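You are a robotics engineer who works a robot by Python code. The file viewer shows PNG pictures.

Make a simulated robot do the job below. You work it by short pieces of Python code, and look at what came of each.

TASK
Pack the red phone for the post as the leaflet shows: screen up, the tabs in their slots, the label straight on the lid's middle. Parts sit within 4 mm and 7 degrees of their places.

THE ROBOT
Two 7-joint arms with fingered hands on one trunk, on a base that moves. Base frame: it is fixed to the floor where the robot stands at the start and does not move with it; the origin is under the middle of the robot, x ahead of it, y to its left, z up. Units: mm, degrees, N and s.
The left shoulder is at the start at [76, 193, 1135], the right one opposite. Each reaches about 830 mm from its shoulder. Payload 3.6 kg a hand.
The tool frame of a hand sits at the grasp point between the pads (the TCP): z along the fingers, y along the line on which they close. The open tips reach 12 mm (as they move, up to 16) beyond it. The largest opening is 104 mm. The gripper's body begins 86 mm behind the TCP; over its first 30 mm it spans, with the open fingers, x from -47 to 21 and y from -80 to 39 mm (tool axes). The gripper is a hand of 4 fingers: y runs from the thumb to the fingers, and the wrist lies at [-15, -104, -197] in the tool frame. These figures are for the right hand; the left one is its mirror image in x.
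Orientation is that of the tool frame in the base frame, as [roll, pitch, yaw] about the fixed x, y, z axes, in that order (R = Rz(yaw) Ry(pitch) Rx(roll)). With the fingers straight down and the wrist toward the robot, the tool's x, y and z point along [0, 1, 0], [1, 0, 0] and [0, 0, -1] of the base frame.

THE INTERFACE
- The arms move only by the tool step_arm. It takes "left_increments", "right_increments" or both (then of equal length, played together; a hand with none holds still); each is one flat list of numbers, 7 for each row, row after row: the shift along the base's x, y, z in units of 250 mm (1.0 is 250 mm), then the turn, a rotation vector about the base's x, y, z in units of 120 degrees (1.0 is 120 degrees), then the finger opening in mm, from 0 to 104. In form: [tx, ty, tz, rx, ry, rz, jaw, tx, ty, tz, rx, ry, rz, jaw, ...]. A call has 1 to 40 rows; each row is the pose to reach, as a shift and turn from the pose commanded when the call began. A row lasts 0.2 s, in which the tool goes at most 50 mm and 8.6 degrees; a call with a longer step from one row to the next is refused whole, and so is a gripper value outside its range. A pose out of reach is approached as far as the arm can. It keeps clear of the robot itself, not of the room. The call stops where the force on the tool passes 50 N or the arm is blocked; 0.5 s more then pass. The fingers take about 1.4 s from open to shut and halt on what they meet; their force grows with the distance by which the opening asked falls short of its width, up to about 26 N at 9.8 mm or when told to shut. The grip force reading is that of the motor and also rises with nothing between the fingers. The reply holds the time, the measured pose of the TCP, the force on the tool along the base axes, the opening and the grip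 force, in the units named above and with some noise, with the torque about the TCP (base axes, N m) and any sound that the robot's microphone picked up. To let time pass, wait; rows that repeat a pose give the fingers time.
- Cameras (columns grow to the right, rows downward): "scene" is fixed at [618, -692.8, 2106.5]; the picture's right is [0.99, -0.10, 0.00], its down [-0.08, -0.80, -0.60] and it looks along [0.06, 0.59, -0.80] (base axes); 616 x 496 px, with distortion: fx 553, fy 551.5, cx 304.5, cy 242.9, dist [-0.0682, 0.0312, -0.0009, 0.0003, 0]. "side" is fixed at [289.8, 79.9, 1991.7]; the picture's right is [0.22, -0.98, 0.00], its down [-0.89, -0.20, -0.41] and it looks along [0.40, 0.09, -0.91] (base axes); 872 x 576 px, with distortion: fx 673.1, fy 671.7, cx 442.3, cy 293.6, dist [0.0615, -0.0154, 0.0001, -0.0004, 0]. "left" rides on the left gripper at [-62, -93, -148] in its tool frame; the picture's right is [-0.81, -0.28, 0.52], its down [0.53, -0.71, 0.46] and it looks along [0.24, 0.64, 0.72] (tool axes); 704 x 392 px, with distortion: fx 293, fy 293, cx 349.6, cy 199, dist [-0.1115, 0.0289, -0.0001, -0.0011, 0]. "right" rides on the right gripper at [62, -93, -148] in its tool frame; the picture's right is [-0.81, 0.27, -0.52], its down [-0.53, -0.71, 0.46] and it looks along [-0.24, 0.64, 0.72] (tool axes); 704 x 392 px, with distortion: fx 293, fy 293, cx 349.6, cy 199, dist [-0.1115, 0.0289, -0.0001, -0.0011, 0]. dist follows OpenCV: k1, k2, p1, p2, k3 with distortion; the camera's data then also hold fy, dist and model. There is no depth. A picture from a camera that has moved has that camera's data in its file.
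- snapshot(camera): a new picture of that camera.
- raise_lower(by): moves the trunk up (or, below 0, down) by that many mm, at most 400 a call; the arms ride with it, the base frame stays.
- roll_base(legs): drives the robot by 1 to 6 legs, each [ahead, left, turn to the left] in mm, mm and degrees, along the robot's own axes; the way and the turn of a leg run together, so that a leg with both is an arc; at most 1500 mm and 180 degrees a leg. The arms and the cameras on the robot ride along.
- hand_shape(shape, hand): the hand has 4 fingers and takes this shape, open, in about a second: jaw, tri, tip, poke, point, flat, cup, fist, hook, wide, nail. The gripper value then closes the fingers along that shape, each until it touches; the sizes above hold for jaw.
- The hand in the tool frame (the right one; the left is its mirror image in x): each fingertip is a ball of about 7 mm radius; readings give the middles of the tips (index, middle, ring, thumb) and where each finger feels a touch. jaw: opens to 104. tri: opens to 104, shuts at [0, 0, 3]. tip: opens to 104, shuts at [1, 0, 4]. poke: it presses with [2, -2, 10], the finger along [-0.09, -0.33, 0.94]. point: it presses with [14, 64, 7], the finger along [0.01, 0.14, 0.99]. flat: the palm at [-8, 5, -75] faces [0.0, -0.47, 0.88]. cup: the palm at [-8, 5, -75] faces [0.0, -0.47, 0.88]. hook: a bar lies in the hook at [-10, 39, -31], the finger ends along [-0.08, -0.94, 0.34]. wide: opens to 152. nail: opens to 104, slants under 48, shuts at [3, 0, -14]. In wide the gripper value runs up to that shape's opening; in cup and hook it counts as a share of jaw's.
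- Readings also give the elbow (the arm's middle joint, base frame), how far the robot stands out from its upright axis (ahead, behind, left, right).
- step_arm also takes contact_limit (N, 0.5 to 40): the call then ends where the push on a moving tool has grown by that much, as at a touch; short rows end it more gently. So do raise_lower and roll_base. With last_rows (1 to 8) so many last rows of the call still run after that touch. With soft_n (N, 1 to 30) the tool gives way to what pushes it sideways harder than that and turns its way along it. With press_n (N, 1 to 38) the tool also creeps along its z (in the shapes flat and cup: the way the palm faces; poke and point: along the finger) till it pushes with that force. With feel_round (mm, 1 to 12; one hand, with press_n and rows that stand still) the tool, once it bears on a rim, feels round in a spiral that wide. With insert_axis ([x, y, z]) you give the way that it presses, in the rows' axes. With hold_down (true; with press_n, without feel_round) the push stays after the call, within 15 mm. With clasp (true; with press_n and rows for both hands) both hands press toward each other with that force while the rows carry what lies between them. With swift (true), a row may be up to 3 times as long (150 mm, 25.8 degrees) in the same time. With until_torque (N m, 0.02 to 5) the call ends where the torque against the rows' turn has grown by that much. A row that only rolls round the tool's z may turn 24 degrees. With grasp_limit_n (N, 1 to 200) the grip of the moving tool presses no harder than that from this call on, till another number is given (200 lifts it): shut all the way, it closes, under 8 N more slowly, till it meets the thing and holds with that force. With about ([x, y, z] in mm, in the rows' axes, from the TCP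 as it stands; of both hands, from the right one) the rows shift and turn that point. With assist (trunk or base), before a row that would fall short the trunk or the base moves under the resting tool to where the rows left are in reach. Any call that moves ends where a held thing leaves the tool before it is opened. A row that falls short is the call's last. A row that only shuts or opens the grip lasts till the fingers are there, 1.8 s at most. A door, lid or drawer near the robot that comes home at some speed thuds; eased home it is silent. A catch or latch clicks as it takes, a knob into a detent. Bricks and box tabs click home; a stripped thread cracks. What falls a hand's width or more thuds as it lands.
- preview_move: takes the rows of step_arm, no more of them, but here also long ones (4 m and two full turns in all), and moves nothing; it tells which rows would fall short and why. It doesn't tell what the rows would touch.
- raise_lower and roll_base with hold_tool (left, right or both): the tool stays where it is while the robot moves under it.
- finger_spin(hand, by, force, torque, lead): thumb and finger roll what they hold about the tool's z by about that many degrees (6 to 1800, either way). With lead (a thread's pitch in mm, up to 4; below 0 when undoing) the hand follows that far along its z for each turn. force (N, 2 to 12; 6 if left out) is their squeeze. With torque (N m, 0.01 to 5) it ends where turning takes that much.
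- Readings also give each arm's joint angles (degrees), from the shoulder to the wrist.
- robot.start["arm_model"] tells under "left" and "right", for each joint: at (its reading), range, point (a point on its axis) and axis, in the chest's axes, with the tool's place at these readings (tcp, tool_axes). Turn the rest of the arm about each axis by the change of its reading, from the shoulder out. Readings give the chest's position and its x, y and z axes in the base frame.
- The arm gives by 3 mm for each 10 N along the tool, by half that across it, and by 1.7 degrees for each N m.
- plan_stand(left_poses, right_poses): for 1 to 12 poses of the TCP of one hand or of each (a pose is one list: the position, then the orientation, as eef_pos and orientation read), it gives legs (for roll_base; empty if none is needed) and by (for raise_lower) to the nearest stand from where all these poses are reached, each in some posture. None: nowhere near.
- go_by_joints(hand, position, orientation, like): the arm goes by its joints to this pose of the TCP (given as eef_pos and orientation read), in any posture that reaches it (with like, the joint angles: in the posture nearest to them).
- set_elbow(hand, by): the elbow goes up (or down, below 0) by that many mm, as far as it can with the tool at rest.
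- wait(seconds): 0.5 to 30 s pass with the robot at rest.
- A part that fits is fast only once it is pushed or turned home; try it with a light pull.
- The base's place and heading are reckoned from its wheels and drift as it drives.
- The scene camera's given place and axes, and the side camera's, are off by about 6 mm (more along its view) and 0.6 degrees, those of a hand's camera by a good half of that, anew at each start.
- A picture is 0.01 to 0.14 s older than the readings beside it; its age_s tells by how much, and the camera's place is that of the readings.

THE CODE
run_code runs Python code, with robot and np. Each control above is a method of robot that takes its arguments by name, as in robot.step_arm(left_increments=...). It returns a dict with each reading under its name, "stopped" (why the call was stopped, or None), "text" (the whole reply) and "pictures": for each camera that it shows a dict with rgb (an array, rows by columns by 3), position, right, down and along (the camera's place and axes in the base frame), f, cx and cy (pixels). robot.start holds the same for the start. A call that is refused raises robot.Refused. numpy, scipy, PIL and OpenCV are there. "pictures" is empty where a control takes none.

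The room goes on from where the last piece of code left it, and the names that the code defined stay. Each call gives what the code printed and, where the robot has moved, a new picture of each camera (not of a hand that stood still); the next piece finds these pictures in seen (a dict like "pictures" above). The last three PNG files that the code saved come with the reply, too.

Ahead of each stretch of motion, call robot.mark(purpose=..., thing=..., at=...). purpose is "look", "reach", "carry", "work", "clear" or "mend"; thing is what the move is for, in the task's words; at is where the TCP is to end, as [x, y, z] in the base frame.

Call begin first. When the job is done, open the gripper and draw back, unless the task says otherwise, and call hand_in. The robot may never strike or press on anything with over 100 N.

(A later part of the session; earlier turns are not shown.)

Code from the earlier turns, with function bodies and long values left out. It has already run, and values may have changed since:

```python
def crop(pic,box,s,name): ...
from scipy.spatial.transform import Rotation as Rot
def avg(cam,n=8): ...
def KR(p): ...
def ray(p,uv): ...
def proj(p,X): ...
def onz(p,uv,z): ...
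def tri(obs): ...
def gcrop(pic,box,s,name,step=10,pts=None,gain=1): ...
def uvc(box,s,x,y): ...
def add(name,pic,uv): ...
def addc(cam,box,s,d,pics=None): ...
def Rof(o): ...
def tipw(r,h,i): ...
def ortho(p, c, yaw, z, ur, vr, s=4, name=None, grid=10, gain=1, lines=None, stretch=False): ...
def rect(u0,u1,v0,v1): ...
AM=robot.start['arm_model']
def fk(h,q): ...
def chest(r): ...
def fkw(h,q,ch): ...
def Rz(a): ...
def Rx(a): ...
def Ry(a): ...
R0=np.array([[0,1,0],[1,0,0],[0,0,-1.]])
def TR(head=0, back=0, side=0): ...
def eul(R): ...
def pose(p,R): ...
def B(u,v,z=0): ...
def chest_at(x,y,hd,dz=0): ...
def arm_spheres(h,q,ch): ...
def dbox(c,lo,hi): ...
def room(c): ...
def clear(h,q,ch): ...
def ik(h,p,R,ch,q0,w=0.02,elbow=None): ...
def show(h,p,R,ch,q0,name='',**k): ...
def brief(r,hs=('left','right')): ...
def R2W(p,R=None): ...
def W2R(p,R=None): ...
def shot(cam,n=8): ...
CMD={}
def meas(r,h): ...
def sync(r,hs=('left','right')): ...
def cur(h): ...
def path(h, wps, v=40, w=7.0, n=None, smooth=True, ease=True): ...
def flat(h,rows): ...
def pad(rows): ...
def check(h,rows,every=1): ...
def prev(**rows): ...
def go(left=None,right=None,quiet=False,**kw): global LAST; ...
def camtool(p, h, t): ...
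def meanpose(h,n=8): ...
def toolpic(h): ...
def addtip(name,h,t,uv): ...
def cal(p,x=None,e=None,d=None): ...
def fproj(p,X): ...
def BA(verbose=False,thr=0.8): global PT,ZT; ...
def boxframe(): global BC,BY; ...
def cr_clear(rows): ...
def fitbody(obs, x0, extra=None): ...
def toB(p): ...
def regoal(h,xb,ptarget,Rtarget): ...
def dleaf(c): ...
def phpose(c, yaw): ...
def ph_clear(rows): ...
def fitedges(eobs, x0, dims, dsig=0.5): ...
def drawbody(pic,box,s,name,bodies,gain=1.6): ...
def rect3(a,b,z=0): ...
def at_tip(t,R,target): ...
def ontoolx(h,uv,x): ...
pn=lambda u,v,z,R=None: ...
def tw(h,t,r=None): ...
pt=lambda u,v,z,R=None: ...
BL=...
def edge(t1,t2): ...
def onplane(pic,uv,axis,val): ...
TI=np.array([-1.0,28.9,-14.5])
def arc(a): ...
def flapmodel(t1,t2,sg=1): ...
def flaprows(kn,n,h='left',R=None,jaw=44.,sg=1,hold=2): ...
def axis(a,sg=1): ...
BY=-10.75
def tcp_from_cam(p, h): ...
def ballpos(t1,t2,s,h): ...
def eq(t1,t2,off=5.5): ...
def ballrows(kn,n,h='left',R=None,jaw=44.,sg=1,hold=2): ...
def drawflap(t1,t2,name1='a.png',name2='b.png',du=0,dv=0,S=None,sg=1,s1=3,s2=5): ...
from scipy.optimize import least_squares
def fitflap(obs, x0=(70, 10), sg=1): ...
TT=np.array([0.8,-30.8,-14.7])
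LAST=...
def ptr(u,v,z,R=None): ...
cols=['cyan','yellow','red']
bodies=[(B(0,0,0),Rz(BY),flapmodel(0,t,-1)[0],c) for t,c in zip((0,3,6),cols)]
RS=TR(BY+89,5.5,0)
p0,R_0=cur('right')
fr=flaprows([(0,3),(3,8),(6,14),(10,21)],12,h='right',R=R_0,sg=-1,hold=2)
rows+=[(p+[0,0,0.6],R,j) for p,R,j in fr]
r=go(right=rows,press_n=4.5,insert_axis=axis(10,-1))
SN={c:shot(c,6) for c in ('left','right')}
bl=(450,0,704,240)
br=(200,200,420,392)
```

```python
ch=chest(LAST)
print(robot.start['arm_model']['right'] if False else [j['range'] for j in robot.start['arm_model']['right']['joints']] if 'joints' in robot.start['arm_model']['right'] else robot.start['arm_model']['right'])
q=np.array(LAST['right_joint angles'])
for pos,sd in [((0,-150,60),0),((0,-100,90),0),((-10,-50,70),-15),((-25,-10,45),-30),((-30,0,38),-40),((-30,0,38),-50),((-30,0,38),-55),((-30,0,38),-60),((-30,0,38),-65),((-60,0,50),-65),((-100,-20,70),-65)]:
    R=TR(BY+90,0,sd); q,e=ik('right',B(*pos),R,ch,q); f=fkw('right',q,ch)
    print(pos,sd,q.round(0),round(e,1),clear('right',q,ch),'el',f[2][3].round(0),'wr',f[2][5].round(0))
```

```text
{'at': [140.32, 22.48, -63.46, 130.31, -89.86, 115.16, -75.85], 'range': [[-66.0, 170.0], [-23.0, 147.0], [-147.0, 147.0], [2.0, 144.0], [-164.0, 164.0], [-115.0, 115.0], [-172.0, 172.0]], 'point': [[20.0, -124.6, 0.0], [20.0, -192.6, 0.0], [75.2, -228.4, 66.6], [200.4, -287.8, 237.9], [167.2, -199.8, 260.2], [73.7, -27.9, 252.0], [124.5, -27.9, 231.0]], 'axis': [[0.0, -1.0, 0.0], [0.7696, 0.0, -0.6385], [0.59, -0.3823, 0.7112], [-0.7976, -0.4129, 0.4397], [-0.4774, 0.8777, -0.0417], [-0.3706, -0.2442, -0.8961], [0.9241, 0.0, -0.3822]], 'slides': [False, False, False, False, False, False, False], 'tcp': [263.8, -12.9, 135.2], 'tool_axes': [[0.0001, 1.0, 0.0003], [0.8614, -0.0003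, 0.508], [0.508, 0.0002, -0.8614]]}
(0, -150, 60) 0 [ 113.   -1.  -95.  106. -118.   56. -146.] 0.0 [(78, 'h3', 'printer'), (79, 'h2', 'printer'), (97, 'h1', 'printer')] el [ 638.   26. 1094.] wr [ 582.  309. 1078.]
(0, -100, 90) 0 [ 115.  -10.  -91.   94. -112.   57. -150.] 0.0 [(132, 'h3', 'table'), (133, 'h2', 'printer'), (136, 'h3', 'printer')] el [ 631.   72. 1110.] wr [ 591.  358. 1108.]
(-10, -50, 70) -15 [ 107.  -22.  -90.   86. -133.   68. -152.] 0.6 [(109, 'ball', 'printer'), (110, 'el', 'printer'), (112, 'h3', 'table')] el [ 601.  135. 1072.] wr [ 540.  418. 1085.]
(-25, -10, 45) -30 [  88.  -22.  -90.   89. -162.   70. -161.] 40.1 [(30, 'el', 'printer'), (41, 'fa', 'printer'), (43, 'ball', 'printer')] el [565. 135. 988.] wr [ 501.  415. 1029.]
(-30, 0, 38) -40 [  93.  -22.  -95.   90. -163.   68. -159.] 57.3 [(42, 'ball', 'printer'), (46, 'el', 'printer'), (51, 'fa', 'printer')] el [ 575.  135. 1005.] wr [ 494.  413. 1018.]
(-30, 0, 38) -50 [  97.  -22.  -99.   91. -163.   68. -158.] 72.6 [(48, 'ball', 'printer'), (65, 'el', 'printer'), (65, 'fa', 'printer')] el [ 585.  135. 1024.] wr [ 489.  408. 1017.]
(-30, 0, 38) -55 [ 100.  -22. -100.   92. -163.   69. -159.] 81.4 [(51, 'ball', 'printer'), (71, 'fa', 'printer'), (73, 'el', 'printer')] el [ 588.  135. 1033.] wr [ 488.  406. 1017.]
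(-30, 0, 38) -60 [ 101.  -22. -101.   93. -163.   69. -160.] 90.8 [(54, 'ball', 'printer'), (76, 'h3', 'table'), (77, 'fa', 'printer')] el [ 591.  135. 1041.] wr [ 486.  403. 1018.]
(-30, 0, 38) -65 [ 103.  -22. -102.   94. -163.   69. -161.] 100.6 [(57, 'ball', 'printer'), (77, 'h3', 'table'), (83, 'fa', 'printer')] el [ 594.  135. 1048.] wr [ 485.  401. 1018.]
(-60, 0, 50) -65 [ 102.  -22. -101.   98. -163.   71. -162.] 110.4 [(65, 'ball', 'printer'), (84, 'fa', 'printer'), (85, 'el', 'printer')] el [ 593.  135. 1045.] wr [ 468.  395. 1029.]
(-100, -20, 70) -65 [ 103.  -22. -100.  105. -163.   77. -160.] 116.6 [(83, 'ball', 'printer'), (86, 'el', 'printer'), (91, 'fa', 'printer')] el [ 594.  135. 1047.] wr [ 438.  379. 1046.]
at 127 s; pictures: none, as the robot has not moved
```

```python
rg=np.array(AM['right']['range'])
def best(h,p,R,q0,ch):
    rg=np.array(AM[h]['range']); mid=rg.mean(1); half=(rg[:,1]-rg[:,0])/2
    def f(q):
        pp,RR,pts=fkw(h,q,ch); m=np.minimum(q-rg[:,0],rg[:,1]-q)
        return np.concatenate([pp-p,200*Rot.from_matrix(RR@R.T).as_rotvec(),0.05*np.maximum(0,25-m),0.002*(q-q0)])
    s=least_squares(f,np.clip(q0,rg[:,0]+1.1,rg[:,1]-1.1),bounds=(rg[:,0]+1,rg[:,1]-1)); return s.x,np.linalg.norm(s.fun[:6])
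q0=np.array([100,-10,-95,90,-150,65,-150.])
for c in [(614,562),(614,500),(640,500),(614,470),(640,470),(590,480)]:
  for by in (-20,-11,0):
    out=[]
    for sd in (-25,-35,-45):
        R=TR(by+90,0,sd); p=np.array([c[0],c[1],ZT+38])+Rz(by)@np.array([-33,0,0.])
        q,e=best('right',p,R,q0,ch); m=np.minimum(q-rg[:,0],rg[:,1]-q)
        out.append((sd,round(e),int(m.min()),int(m.argmin()+1)))
    print(c,by,out)
```

```text
(614, 562) -20 [(-25, 59, 1, 2), (-35, 71, 1, 2), (-45, 86, 1, 2)]
(614, 562) -11 [(-25, 45, 1, 2), (-35, 53, 1, 2), (-45, 66, 1, 2)]
(614, 562) 0 [(-25, 29, 1, 2), (-35, 31, 1, 2), (-45, 41, 1, 2)]
(614, 500) -20 [(-25, 19, 1, 2), (-35, 32, 1, 2), (-45, 49, 1, 2)]
(614, 500) -11 [(-25, 4, 1, 2), (-35, 13, 1, 2), (-45, 30, 1, 2)]
(614, 500) 0 [(-25, 0, 2, 2), (-35, 0, 1, 2), (-45, 6, 1, 2)]
(640, 500) -20 [(-25, 15, 1, 2), (-35, 26, 1, 2), (-45, 42, 1, 2)]
(640, 500) -11 [(-25, 0, 1, 2), (-35, 8, 1, 2), (-45, 22, 1, 2)]
(640, 500) 0 [(-25, 0, 3, 2), (-35, 0, 1, 2), (-45, 0, 1, 2)]
(614, 470) -20 [(-25, 0, 1, 2), (-35, 13, 1, 2), (-45, 31, 1, 2)]
(614, 470) -11 [(-25, 0, 3, 2), (-35, 0, 1, 2), (-45, 13, 1, 2)]
(614, 470) 0 [(-25, 0, 8, 2), (-35, 0, 5, 2), (-45, 0, 1, 2)]
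(640, 470) -20 [(-25, 0, 1, 2), (-35, 7, 1, 2), (-45, 24, 1, 2)]
(640, 470) -11 [(-25, 0, 5, 2), (-35, 0, 1, 2), (-45, 5, 1, 2)]
(640, 470) 0 [(-25, 0, 9, 2), (-35, 0, 6, 2), (-45, 0, 2, 2)]
(590, 480) -20 [(-25, 11, 1, 2), (-35, 26, 1, 2), (-45, 45, 1, 2)]
(590, 480) -11 [(-25, 0, 1, 2), (-35, 8, 1, 2), (-45, 27, 1, 2)]
(590, 480) 0 [(-25, 0, 5, 2), (-35, 0, 1, 2), (-45, 5, 1, 2)]
at 127 s; pictures: none, as the robot has not moved
```

```python
TF=np.array([-9,106,-19.])
def flatpose(u,v,z,pitch,hd=88,side=0):
    R=Rz(BY+hd)@Ry(pitch)@Rx(side)@Ry(-62)@R0
    return at_tip(TF,R,B(u,v,z)),R
for hd in (90,82):
  q=np.array(LAST['right_joint angles'])
  for a in [(-35,-150,70,50),(-35,-150,60,40),(-35,-143,56,32),(-35,-100,70,28),(-35,-65,60,22),(-35,-52,36,18),(-35,0,38,14),(-35,50,35,12),(-35,50,35,8),(-70,40,55,12)]:
    p,R=flatpose(*a,hd=hd); q,e=best('right',p,R,q,ch); f=fkw('right',q,ch)
    print(hd,a,q.round(0),round(e,1),clear('right',q,ch),'el',f[2][3].round(0),'wr',f[2][5].round(0))
```

```text
90 (-35, -150, 70, 50) [  86.   21.  -88.  134. -146.   61. -148.] 0.0 [(-2, 'h3', 'printer'), (26, 'h2', 'printer'), (50, 'h1', 'printer')] el [577. -96. 966.] wr [ 513.  181. 1021.]
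90 (-35, -150, 60, 40) [  74.   27.  -87.  132. -157.   47. -154.] 0.0 [(-18, 'h3', 'printer'), (-4, 'h2', 'printer'), (10, 'h1', 'printer')] el [ 530. -123.  927.] wr [509. 163. 967.]
90 (-35, -143, 56, 32) [  65.   28.  -84.  126. -161.   35. -160.] 0.0 [(-19, 'h3', 'printer'), (-10, 'h1', 'printer'), (-10, 'h2', 'printer')] el [ 495. -128.  900.] wr [509. 160. 926.]
90 (-35, -100, 70, 28) [  64.   20.  -83.  120. -163.   32. -160.] 0.0 [(-18, 'h2', 'printer'), (-17, 'h1', 'printer'), (-11, 'wr', 'printer')] el [499. -87. 886.] wr [516. 200. 921.]
90 (-35, -65, 60, 22) [  59.   14.  -81.  108. -163.   22. -167.] 0.0 [(-27, 'ball', 'table'), (-25, 'el', 'table'), (-25, 'h1', 'printer')] el [479. -53. 866.] wr [522. 232. 882.]
90 (-35, -52, 36, 18) [  56.   11.  -82.   98. -163.   11. -170.] 0.0 [(-59, 'ball', 'table'), (-41, 'fa', 'table'), (-36, 'wr', 'table')] el [467. -37. 857.] wr [525. 246. 839.]
90 (-35, 0, 38, 14) [  57.    0.  -82.   84. -163.    3. -171.] 0.0 [(-70, 'ball', 'table'), (-52, 'wr', 'table'), (-46, 'fa', 'table')] el [471.  19. 859.] wr [535. 299. 822.]
90 (-35, 50, 35, 12) [  59.  -10.  -83.   68. -162.   -5. -171.] 0.0 [(-72, 'ball', 'table'), (-52, 'wr', 'table'), (-48, 'ball', 'printer')] el [476.  75. 873.] wr [545. 349. 809.]
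90 (-35, 50, 35, 8) [  58.  -12.  -84.   62. -162.  -13. -171.] 0.0 [(-72, 'ball', 'table'), (-52, 'wr', 'table'), (-45, 'fa', 'table')] el [471.  86. 874.] wr [545. 353. 790.]
90 (-70, 40, 55, 12) [  56.   -8.  -83.   77. -163.    2. -171.] 8.8 [(-63, 'ball', 'table'), (-45, 'wr', 'table'), (-40, 'fa', 'table')] el [466.  63. 864.] wr [520. 345. 830.]
82 (-35, -150, 70, 50) [  80.   18.  -88.  137. -157.   72. -140.] 0.0 [(9, 'h3', 'printer'), (38, 'h2', 'printer'), (48, 'ball', 'printer')] el [562. -76. 939.] wr [ 480.  189. 1021.]
82 (-35, -150, 60, 40) [  46.   20.  -68.  135. -163.   61. -171.] 2.4 [(-8, 'el', 'table'), (-2, 'h3', 'printer'), (3, 'fa', 'table')] el [421. -88. 848.] wr [477. 170. 968.]
82 (-35, -143, 56, 32) [  46.   23.  -71.  129. -163.   44. -171.] 8.9 [(-8, 'h3', 'printer'), (-6, 'fa', 'table'), (-4, 'el', 'table')] el [ 419. -106.  853.] wr [484. 166. 928.]
82 (-35, -100, 70, 28) [  49.   16.  -72.  122. -163.   40. -171.] 13.0 [(-19, 'el', 'table'), (-18, 'fa', 'table'), (-6, 'h2', 'printer')] el [434. -67. 848.] wr [496. 205. 923.]
82 (-35, -65, 60, 22) [  50.   12.  -75.  109. -163.   27. -171.] 18.8 [(-33, 'fa', 'table'), (-31, 'ball', 'table'), (-27, 'el', 'table')] el [443. -43. 847.] wr [510. 236. 885.]
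82 (-35, -52, 36, 18) [  51.   10.  -77.   99. -163.   14. -171.] 22.3 [(-61, 'ball', 'table'), (-48, 'fa', 'table'), (-35, 'h3', 'table')] el [445. -31. 847.] wr [516. 249. 841.]
82 (-35, 0, 38, 14) [  53.   -0.  -79.   85. -163.    5. -171.] 24.0 [(-71, 'ball', 'table'), (-52, 'wr', 'table'), (-51, 'fa', 'table')] el [456.  23. 852.] wr [528. 302. 823.]
82 (-35, 50, 35, 12) [  55.  -11.  -80.   68. -163.   -3. -171.] 23.2 [(-72, 'ball', 'table'), (-52, 'wr', 'table'), (-45, 'fa', 'table')] el [461.  80. 866.] wr [537. 353. 810.]
82 (-35, 50, 35, 8) [  55.  -13.  -81.   62. -163.  -11. -171.] 23.6 [(-72, 'ball', 'table'), (-52, 'wr', 'table'), (-50, 'fa', 'table')] el [458.  91. 869.] wr [538. 357. 790.]
82 (-70, 40, 55, 12) [  53.   -9.  -81.   77. -163.    4. -171.] 33.6 [(-64, 'ball', 'table'), (-45, 'wr', 'table'), (-44, 'fa', 'table')] el [453.  67. 859.] wr [514. 349. 830.]
at 127 s; pictures: none, as the robot has not moved
```

```python
def flatpose(u,v,z,pitch,hd=88,side=0):
    R=Rz(BY+hd)@Ry(pitch)@Rx(side)@Ry(-28)@R0
    return at_tip(TF,R,B(u,v,z)),R
for hd in (90,):
  q=np.array(LAST['right_joint angles'])
  for a in [(-35,-150,70,45),(-35,-150,60,40),(-35,-143,56,36),(-35,-100,70,28),(-35,-65,60,24),(-35,-52,36,24),(-35,0,38,16),(-35,50,35,12),(-35,50,35,8),(-70,40,55,12),(-100,-20,70,18)]:
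    p,R=flatpose(*a,hd=hd); q,e=best('right',p,R,q,ch); f=fkw('right',q,ch)
    print(hd,a,q.round(0),round(e,1),clear('right',q,ch),'el',f[2][3].round(0),'wr',f[2][5].round(0))
```

```text
90 (-35, -150, 70, 45) [ 121.    2.  -93.  121. -104.   72. -138.] 0.0 [(51, 'h3', 'printer'), (92, 'h2', 'printer'), (123, 'h3', 'table')] el [ 642.    7. 1138.] wr [ 530.  273. 1123.]
90 (-35, -150, 60, 40) [ 118.    6.  -96.  125. -113.   68. -136.] 0.0 [(32, 'h3', 'printer'), (73, 'h2', 'printer'), (105, 'h3', 'table')] el [ 642.  -11. 1119.] wr [ 526.  254. 1099.]
90 (-35, -143, 56, 36) [ 115.    7.  -97.  126. -119.   65. -135.] 0.0 [(22, 'h3', 'printer'), (60, 'h2', 'printer'), (94, 'h3', 'table')] el [ 641.  -18. 1104.] wr [ 525.  246. 1083.]
90 (-35, -100, 70, 28) [ 112.    5.  -97.  122. -128.   60. -134.] 0.0 [(37, 'h3', 'printer'), (55, 'h2', 'printer'), (86, 'h1', 'printer')] el [ 638.   -5. 1085.] wr [ 528.  262. 1069.]
90 (-35, -65, 60, 24) [ 102.    2.  -95.  116. -134.   60. -139.] 0.0 [(45, 'h2', 'printer'), (51, 'h3', 'printer'), (63, 'h1', 'printer')] el [ 625.   11. 1037.] wr [ 532.  285. 1044.]
90 (-35, -52, 36, 24) [  92.    0.  -91.  112. -138.   63. -147.] 0.0 [(35, 'ball', 'printer'), (35, 'h2', 'printer'), (41, 'h1', 'printer')] el [604.  18. 989.] wr [ 535.  298. 1020.]
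90 (-35, 0, 38, 16) [  91.   -5.  -95.  102. -145.   51. -144.] 0.0 [(13, 'ball', 'printer'), (33, 'fa', 'printer'), (36, 'h3', 'table')] el [597.  45. 983.] wr [541. 329. 989.]
90 (-35, 50, 35, 12) [  88.  -11.  -94.   90. -147.   44. -147.] 0.0 [(-5, 'ball', 'printer'), (12, 'fa', 'printer'), (25, 'h3', 'table')] el [581.  82. 974.] wr [548. 369. 969.]
90 (-35, 50, 35, 8) [  83.  -10.  -93.   90. -153.   41. -148.] 0.0 [(-24, 'ball', 'printer'), (-8, 'fa', 'printer'), (16, 'h3', 'table')] el [570.  74. 954.] wr [547. 362. 951.]
90 (-70, 40, 55, 12) [  88.  -12.  -95.   97. -152.   51. -141.] 0.0 [(10, 'ball', 'printer'), (20, 'fa', 'printer'), (45, 'h3', 'table')] el [581.  85. 975.] wr [512. 366. 989.]
90 (-100, -20, 70, 18) [  96.   -9.  -97.  113. -147.   63. -131.] 0.0 [(51, 'ball', 'printer'), (58, 'fa', 'printer'), (73, 'h3', 'table')] el [ 605.   68. 1008.] wr [ 474.  326. 1030.]
at 127 s; pictures: none, as the robot has not moved
```

```python
sync(LAST,['right']); p0,R_0=cur('right')
rows=flaprows([(10,19),(14,26),(25,30),(38,32),(50,33)],13,h='right',R=R_0,sg=-1,hold=1)
prev(right=rows)
robot.mark(purpose='work',thing='right side wall',at=[float(x) for x in W2R(rows[-1][0],R_0)[0]])
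r=go(right=rows)
print(tw('right',TT), tw('right',r['right_fingertips'][3]), tw('right',r['right_fingertips'][0]))
SN={c:shot(c,6) for c in ('left','right')}
bl=(400,0,704,260); br=(200,170,420,392)
drawflap(50,33,sg=-1,s1=3.5,s2=4.5)
```

```text
right rows 14 min clearance (46, 'h2', 'printer') max ik err 0.0 end q [ 112.   -7.  -94.   98. -121.   52. -145.] elbow [ 632.   58. 1092.]
every row is in reach
right fingertips at the last pose, as now bent (base frame): [[601.0, 498.0, 912.0], [604.0, 461.0, 941.0], [619.0, 454.0, 949.0], [590.0, 442.0, 907.0]]
t 130.4 stopped: None
right [595.6, 471.7, 896.2] [174.6, 0.4, 168.2] F [1.1, -1.1, 2.1] M [-0.05, 0.04, 0.05] w 44.2 gf 0.0 nail 
   tips [[0.7, 28.9, -13.4], [-8.0, -4.3, -47.1], [-24.8, -7.0, -54.1], [1.3, -30.2, -14.9]] q [110.4, -7.9, -91.3, 97.3, -122.1, 54.4, -146.6] el [631.8, 65.9, 1080.2]
  | left_touch: [[-1.0, 47.9, -8.1], -, -, [-0.5, -48.6, -8.1]]
  | right_touch: [-, -, -, [1.1, -24.8, -8.6]]
  | right joints allow a turn about the tool's z of: [60.0, -10.0]
  | robot x, y, heading: [254.7, 184.6, -0.2]
  | chest position: [313.5, 184.1, 1144.2]
  world right [596.24 470.04 896.2 ]
[  -2.27 -125.59   87.13] [  -2.76 -125.     87.38] [ -1.05 -66.04  91.45]
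at 130 s; pictures: scene, right, side, a.png, b.png
```

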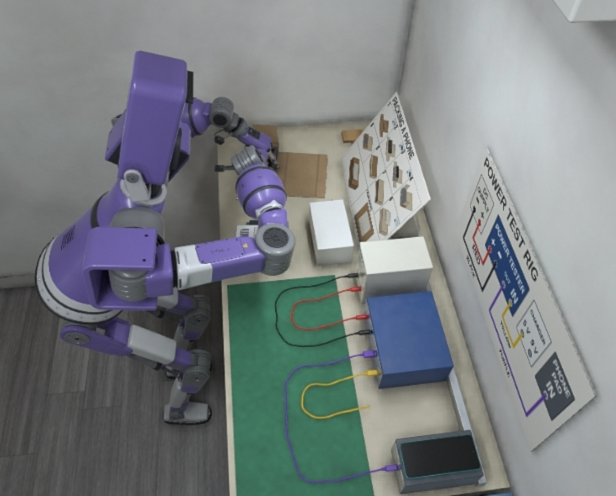

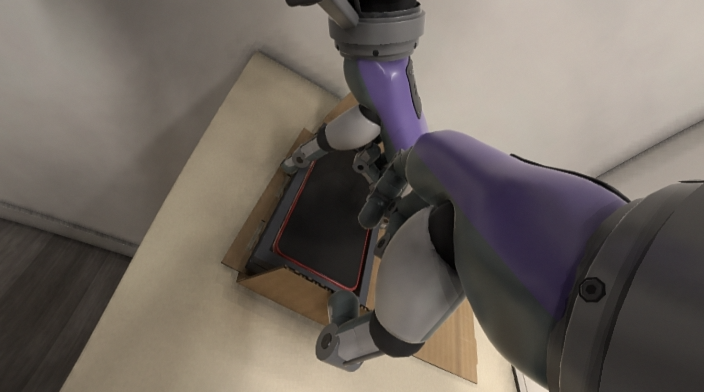

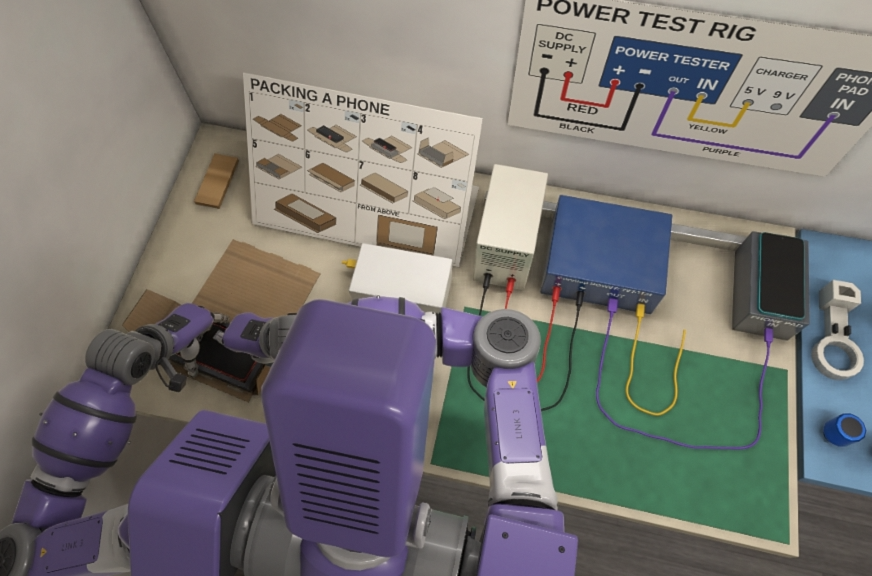

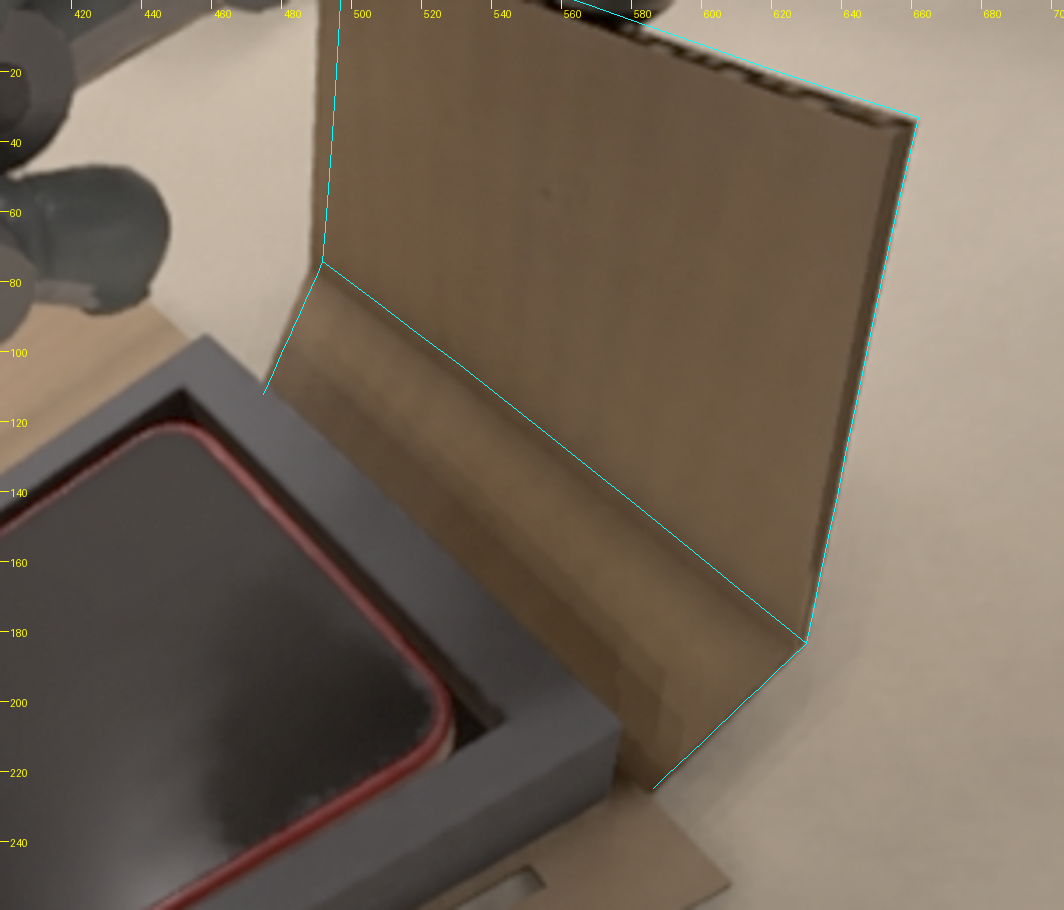

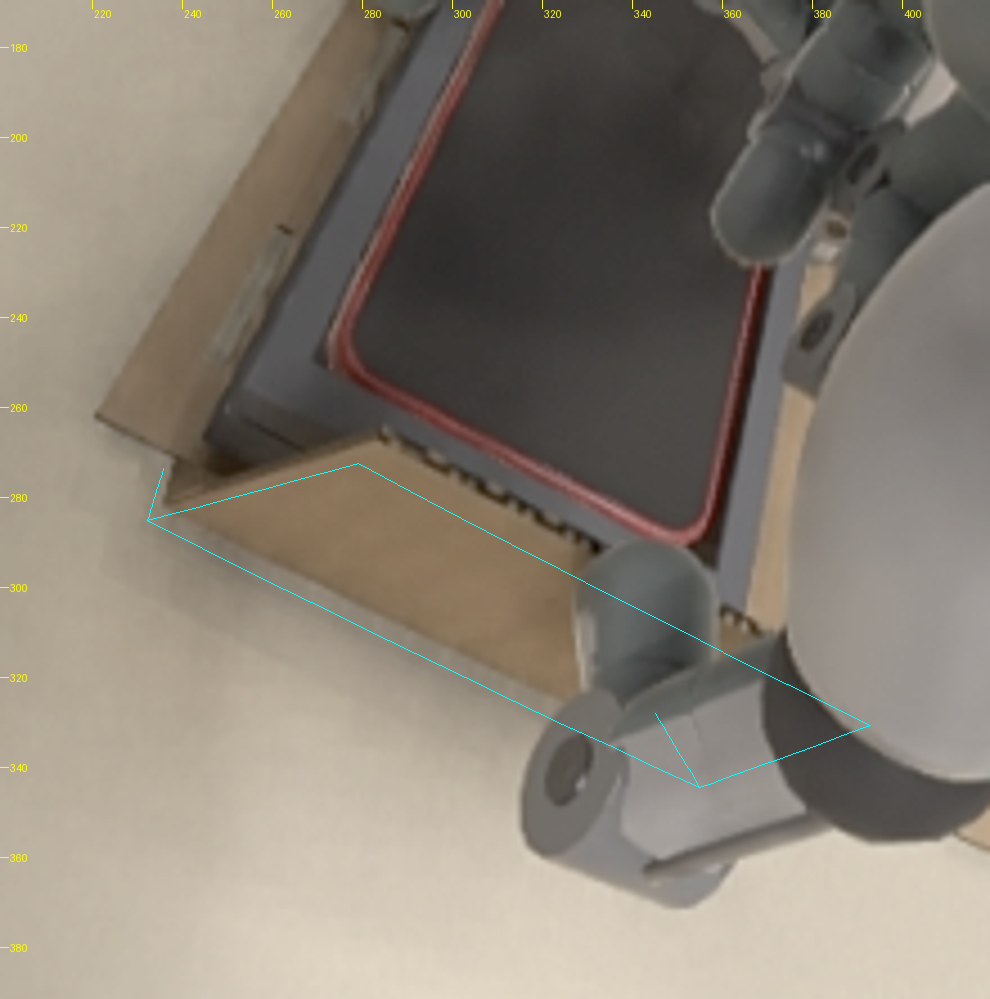

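```python
sync(LAST,['left']); p0,R_0=cur('left'); print(toB(p0))
RF=TR(BY+70,-8,3)
rowsL=[(p0,R_0,104.)]+path('left',[(p0+[0,0,4],R_0,104),(B(2,24,44),TR(BY+4,-2,0),104),(B(12,66,80),TR(BY+30,-9,1),62),(pt(25,140,94),TR(BY+62,-8,3),44),(pt(25,156,86),RF,44),(pt(25,156,60),RF,44)],v=24,w=7.5)
prev(left=rowsL)
for p,R,j in rowsL: print(toB(p).round(0),toB(p+R@TI).round(0),round(j),'cam',toB(p+R@np.array([-65,-101,-157])).round(0))
gcrop(SN['left'],(60,220,330,392),4,'a.png',gain=1.8)
drawbody(SN['left'],(60,220,330,392),4,'a.png',[(B(0,0,0),Rz(BY),L,'cyan') for L in flapmodel(42,23,1)])
```

```text
[-0.21 16.05 17.  ]
left rows 14 min clearance (24, 'el', 'wall') max ik err 0.0 end q [  1.  76.  29. 115.  50. -90.  76.] elbow [ 326.  683. 1069.]
every row is in reach
left fingertips at the last pose, as now bent (base frame): [[675.0, 733.0, 855.0], [646.0, 694.0, 924.0], [633.0, 702.0, 933.0], [620.0, 639.0, 871.0]]
[-0. 16. 17.] [29. 15. 32.] 104 cam [-102.  -50.  173.]
[ 0. 17. 23.] [29. 16. 38.] 96 cam [-101.  -48.  179.]
[ 2. 23. 36.] [31. 23. 50.] 104 cam [-93. -47. 195.]
[ 4. 32. 49.] [33. 35. 62.] 96 cam [-77. -46. 212.]
[ 7. 43. 60.] [36. 50. 72.] 85 cam [-59. -43. 226.]
[ 9. 55. 70.] [38. 65. 81.] 73 cam [-39. -38. 238.]
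[11. 66. 78.] [39. 80. 88.] 62 cam [-20. -31. 247.]
[12. 77. 81.] [37. 94. 91.] 58 cam [ -5. -24. 250.]
[12. 87. 82.] [ 35. 108.  92.] 54 cam [  8. -17. 250.]
[13. 98. 83.] [ 33. 121.  93.] 49 cam [ 23.  -7. 250.]
[ 13. 109.  82.] [ 30. 135.  92.] 45 cam [ 37.   5. 248.]
[ 13. 120.  76.] [ 26. 148.  86.] 44 cam [ 50.  19. 242.]
[ 13. 126.  63.] [ 25. 155.  73.] 44 cam [ 56.  28. 229.]
[ 13. 128.  50.] [ 25. 156.  60.] 44 cam [ 56.  29. 216.]
at 130 s; pictures: scene, side, a.png
```

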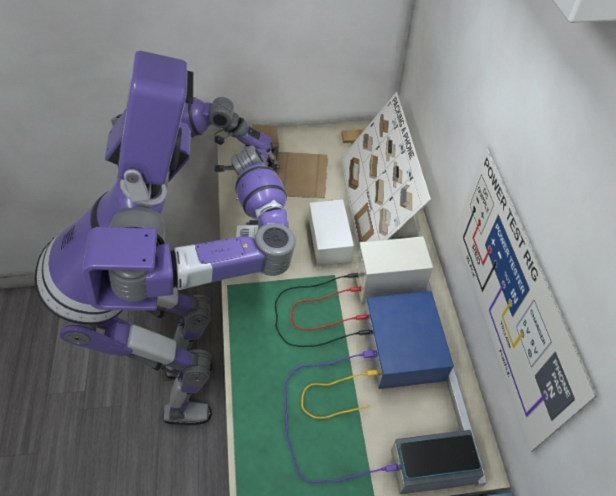

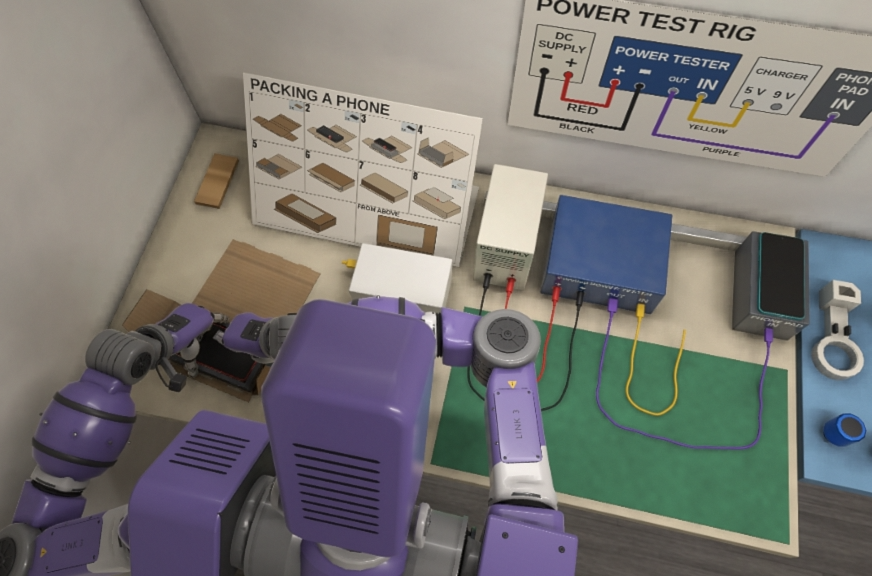

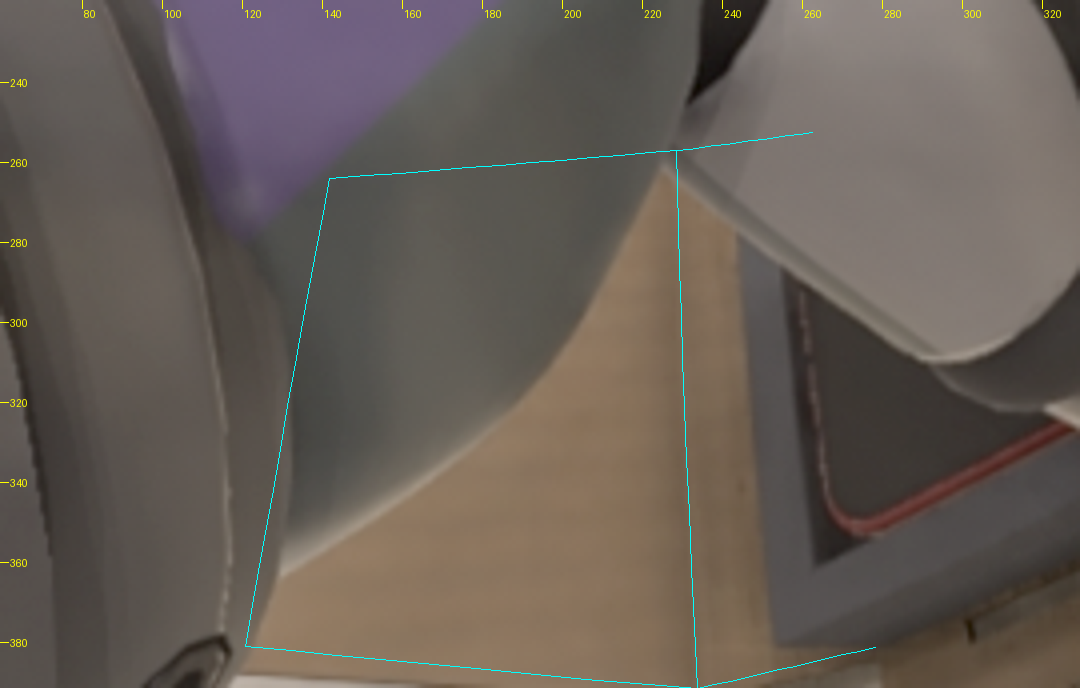

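```python
Lc=cal(SN['left']); Rc=cal(SN['right']); pr,Rr=meas(LAST,'right')
def toolray(pic,uv,p,R): return R.T@(pic['position']-p), R.T@ray(pic,np.array(uv,float))
def inter(rs):
    A=np.zeros((3,3));b=np.zeros(3)
    for o,d in rs: M=np.eye(3)-np.outer(d,d);A+=M;b+=M@o
    X=np.linalg.solve(A,b); return X.round(1),[round(np.linalg.norm(np.cross(X-o,d)),1) for o,d in rs]
P1=R2W(np.array([586.9,414.4,849.1]),Rof([176.1,0.2,168.5])); P2=R2W(np.array([584.4,403.0,825.4]),Rof([172.0,0.1,168.2]))
print('DIP',inter([toolray(Rc,(380.9,242.5),pr,Rr),toolray(Lc,(615,5.8),*P1),toolray(Lc,(642,33.8),*P2)]))
print('PIP',inter([toolray(Rc,(391.9,204.5),pr,Rr),toolray(Lc,(550.8,44),*P1),toolray(Lc,(583.8,67),*P2)]))
print('idx PIP',inter([toolray(Lc,(522.5,61.5),*P1),toolray(Lc,(562,80),*P2),toolray(Rc,(399,165),pr,Rr)]))
print('idx DIP',inter([toolray(Lc,(543,89),*P1),toolray(Lc,(572,106),*P2),toolray(Rc,(381,190),pr,Rr)]))
Sd=shot('side',8)
drawbody(Sd,(100,270,220,370),9,'a.png',[(B(0,0,0),Rz(BY),L,'cyan') for L in flapmodel(42,23,1)])
Sc=shot('scene',8)
drawbody(Sc,(220,100,340,220),8,'b.png',[(B(0,0,0),Rz(BY),L,'cyan') for L in flapmodel(42,23,1)])
```

```text
DIP (array([ -1.8,   4.2, -30.2]), [np.float64(1.3), np.float64(0.8), np.float64(1.5)])
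PIP (array([ -2. ,  33.1, -29.6]), [np.float64(2.1), np.float64(0.6), np.float64(2.3)])
idx PIP (array([  7.3,  53.9, -39.7]), [np.float64(1.2), np.float64(2.7), np.float64(3.8)])
idx DIP (array([  6.9,  45.5, -20.6]), [np.float64(2.1), np.float64(3.3), np.float64(5.3)])
at 130 s; pictures: a.png, b.png
```

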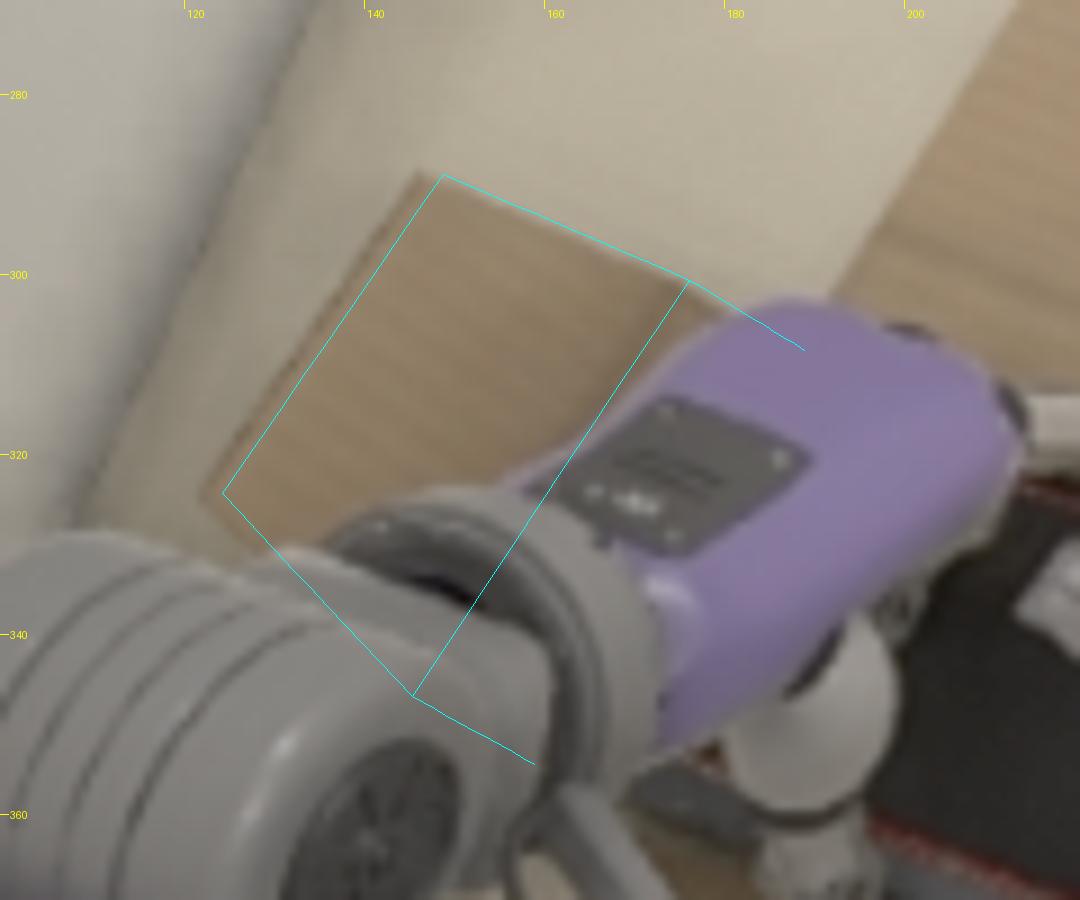

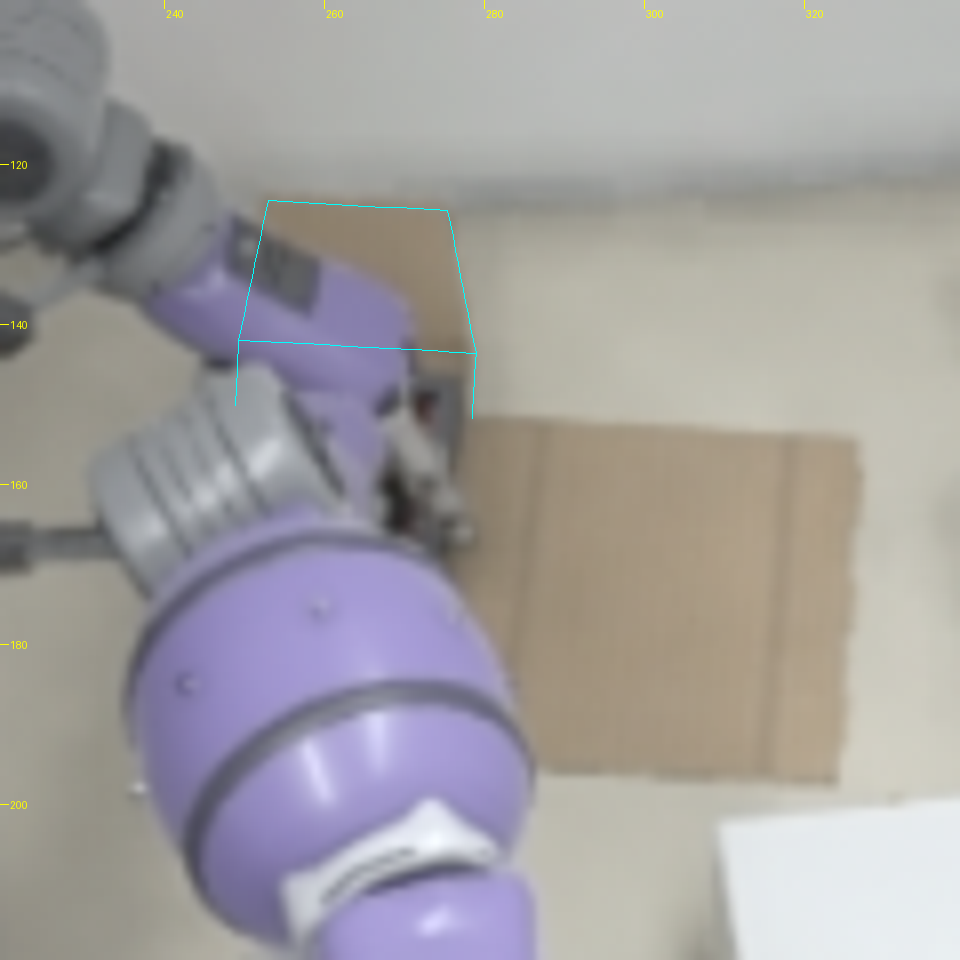

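```python
CMD['left'][2]=104.
rowsL=[(p0,R_0,104.)]+path('left',[(p0+[0,0,6],R_0,104),(B(2,24,44),TR(BY+4,-2,0),104),(B(12,66,80),TR(BY+30,-9,1),62),(pt(25,140,93),TR(BY+62,-8,3),44),(pt(25,161,86),RF,44),(pt(25,161,69),RF,44)],v=22,w=7.5)
robot.mark(purpose='reach',thing='left side flap',at=[float(x) for x in W2R(pt(25,161,69),RF)[0]])
r=go(left=rowsL+[rowsL[-1]])
print(tw('left',TI), tw('right',TT), r.get('right_touch'))
SN={c:shot(c,6) for c in ('left','right')}
drawbody(SN['left'],(250,100,600,392),3,'a.png',[(B(0,0,0),Rz(BY),L,'cyan') for L in flapmodel(39,23,1)])
drawbody(SN['right'],(180,30,480,392),3,'b.png',[(B(0,0,0),Rz(BY),L,'cyan') for L in flapmodel(39,23,1)+flapmodel(52,34,-1)]+[(B(0,0,0),Rz(BY),[(-49.5,96,0),(-64,96,0),(-64,-96,0),(-49.5,-96,0)],'white')])
```

```text
t 134.9 stopped: None
left [649.4, 691.8, 874.8] [-171.5, -3.0, 149.1] F [0.3, 0.6, 0.5] M [-0.02, -0.02, -0.02] w 44.3 gf 0.1 nail 
   tips [[-1.1, 29.1, -14.2], [9.7, -3.9, -47.1], [24.2, -6.7, -54.3], [-1.0, -30.4, -14.7]] q [2.4, 74.8, 29.2, 114.0, 49.7, -90.7, 73.3] el [327.8, 683.3, 1062.7]
  | left joints allow a turn about the tool's z of: [110.0, -140.0]
  | robot x, y, heading: [254.7, 184.6, -0.2]
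  | chest position: [314.0, 185.9, 1145.0]
  world left [650.23 690.09 874.8 ]
[ 23.27 161.01  64.  ] [  -1.66 -124.24   86.03] None
at 135 s; pictures: scene, left, side, a.png, b.png
```

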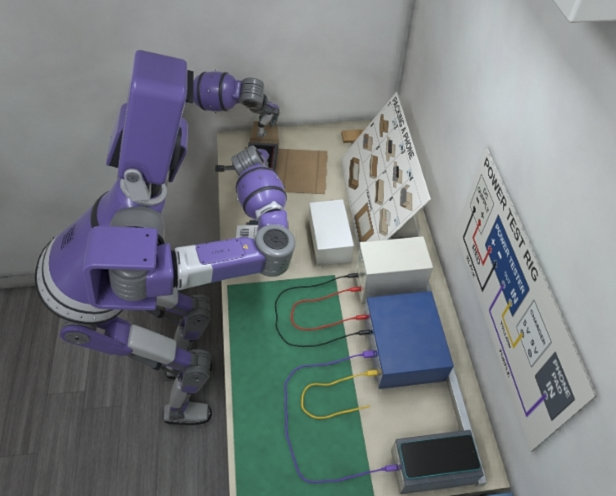

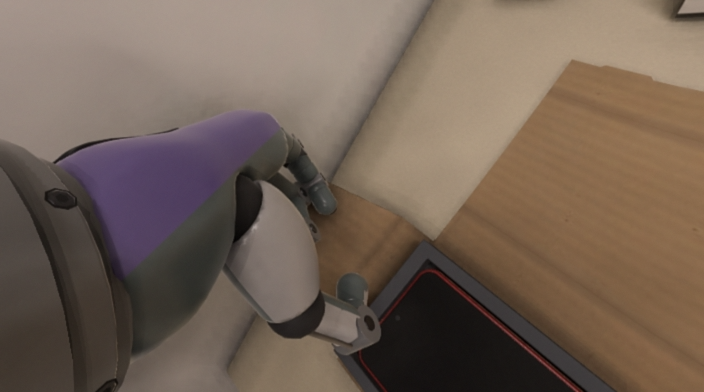

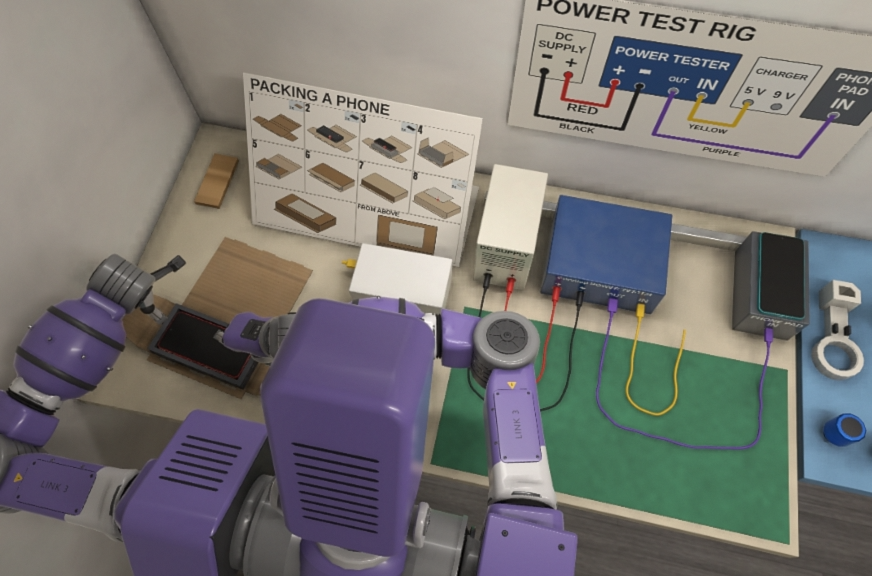

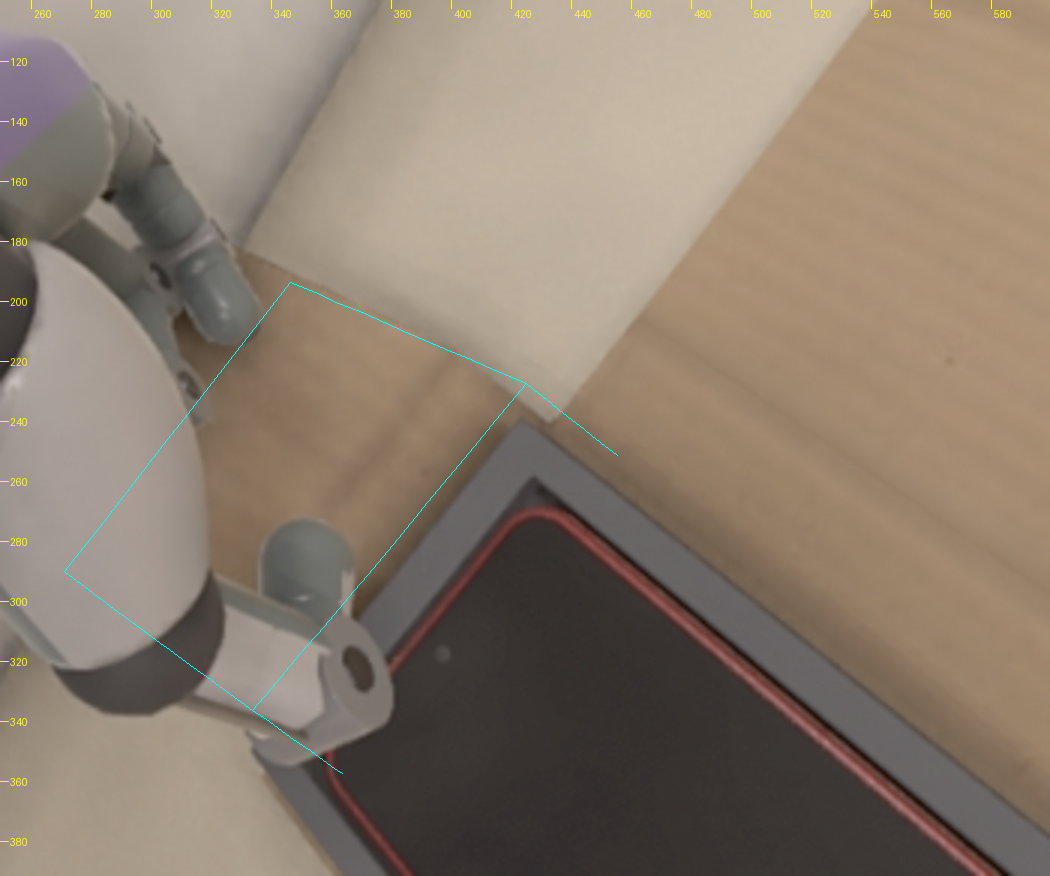

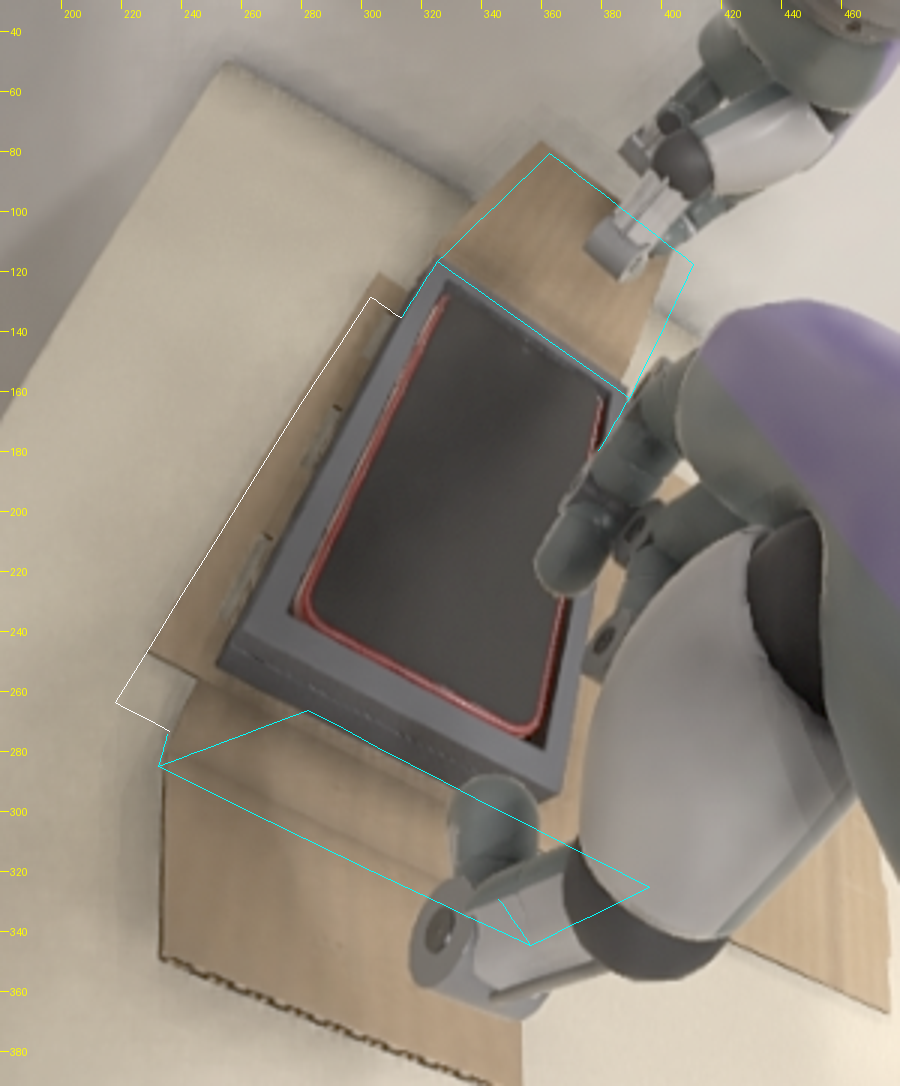

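```python
SN={c:shot(c,8) for c in ('left','right','side','scene')}
BC=B(0,18,0)
ortho(SN['left'],BC,BY,ZT,(-90,230),(-40,200),3,'a.png',lines=BL,gain=1.6);
ortho(SN['right'],BC,BY,ZT,(-90,230),(-220,130),3,'b.png',lines=BL,gain=1.4);
ortho(SN['side'],BC,BY,ZT,(-90,230),(-200,220),3,'c.png',lines=BL,gain=1.4);
```

```text
at 135 s; pictures: a.png, b.png, c.png
```

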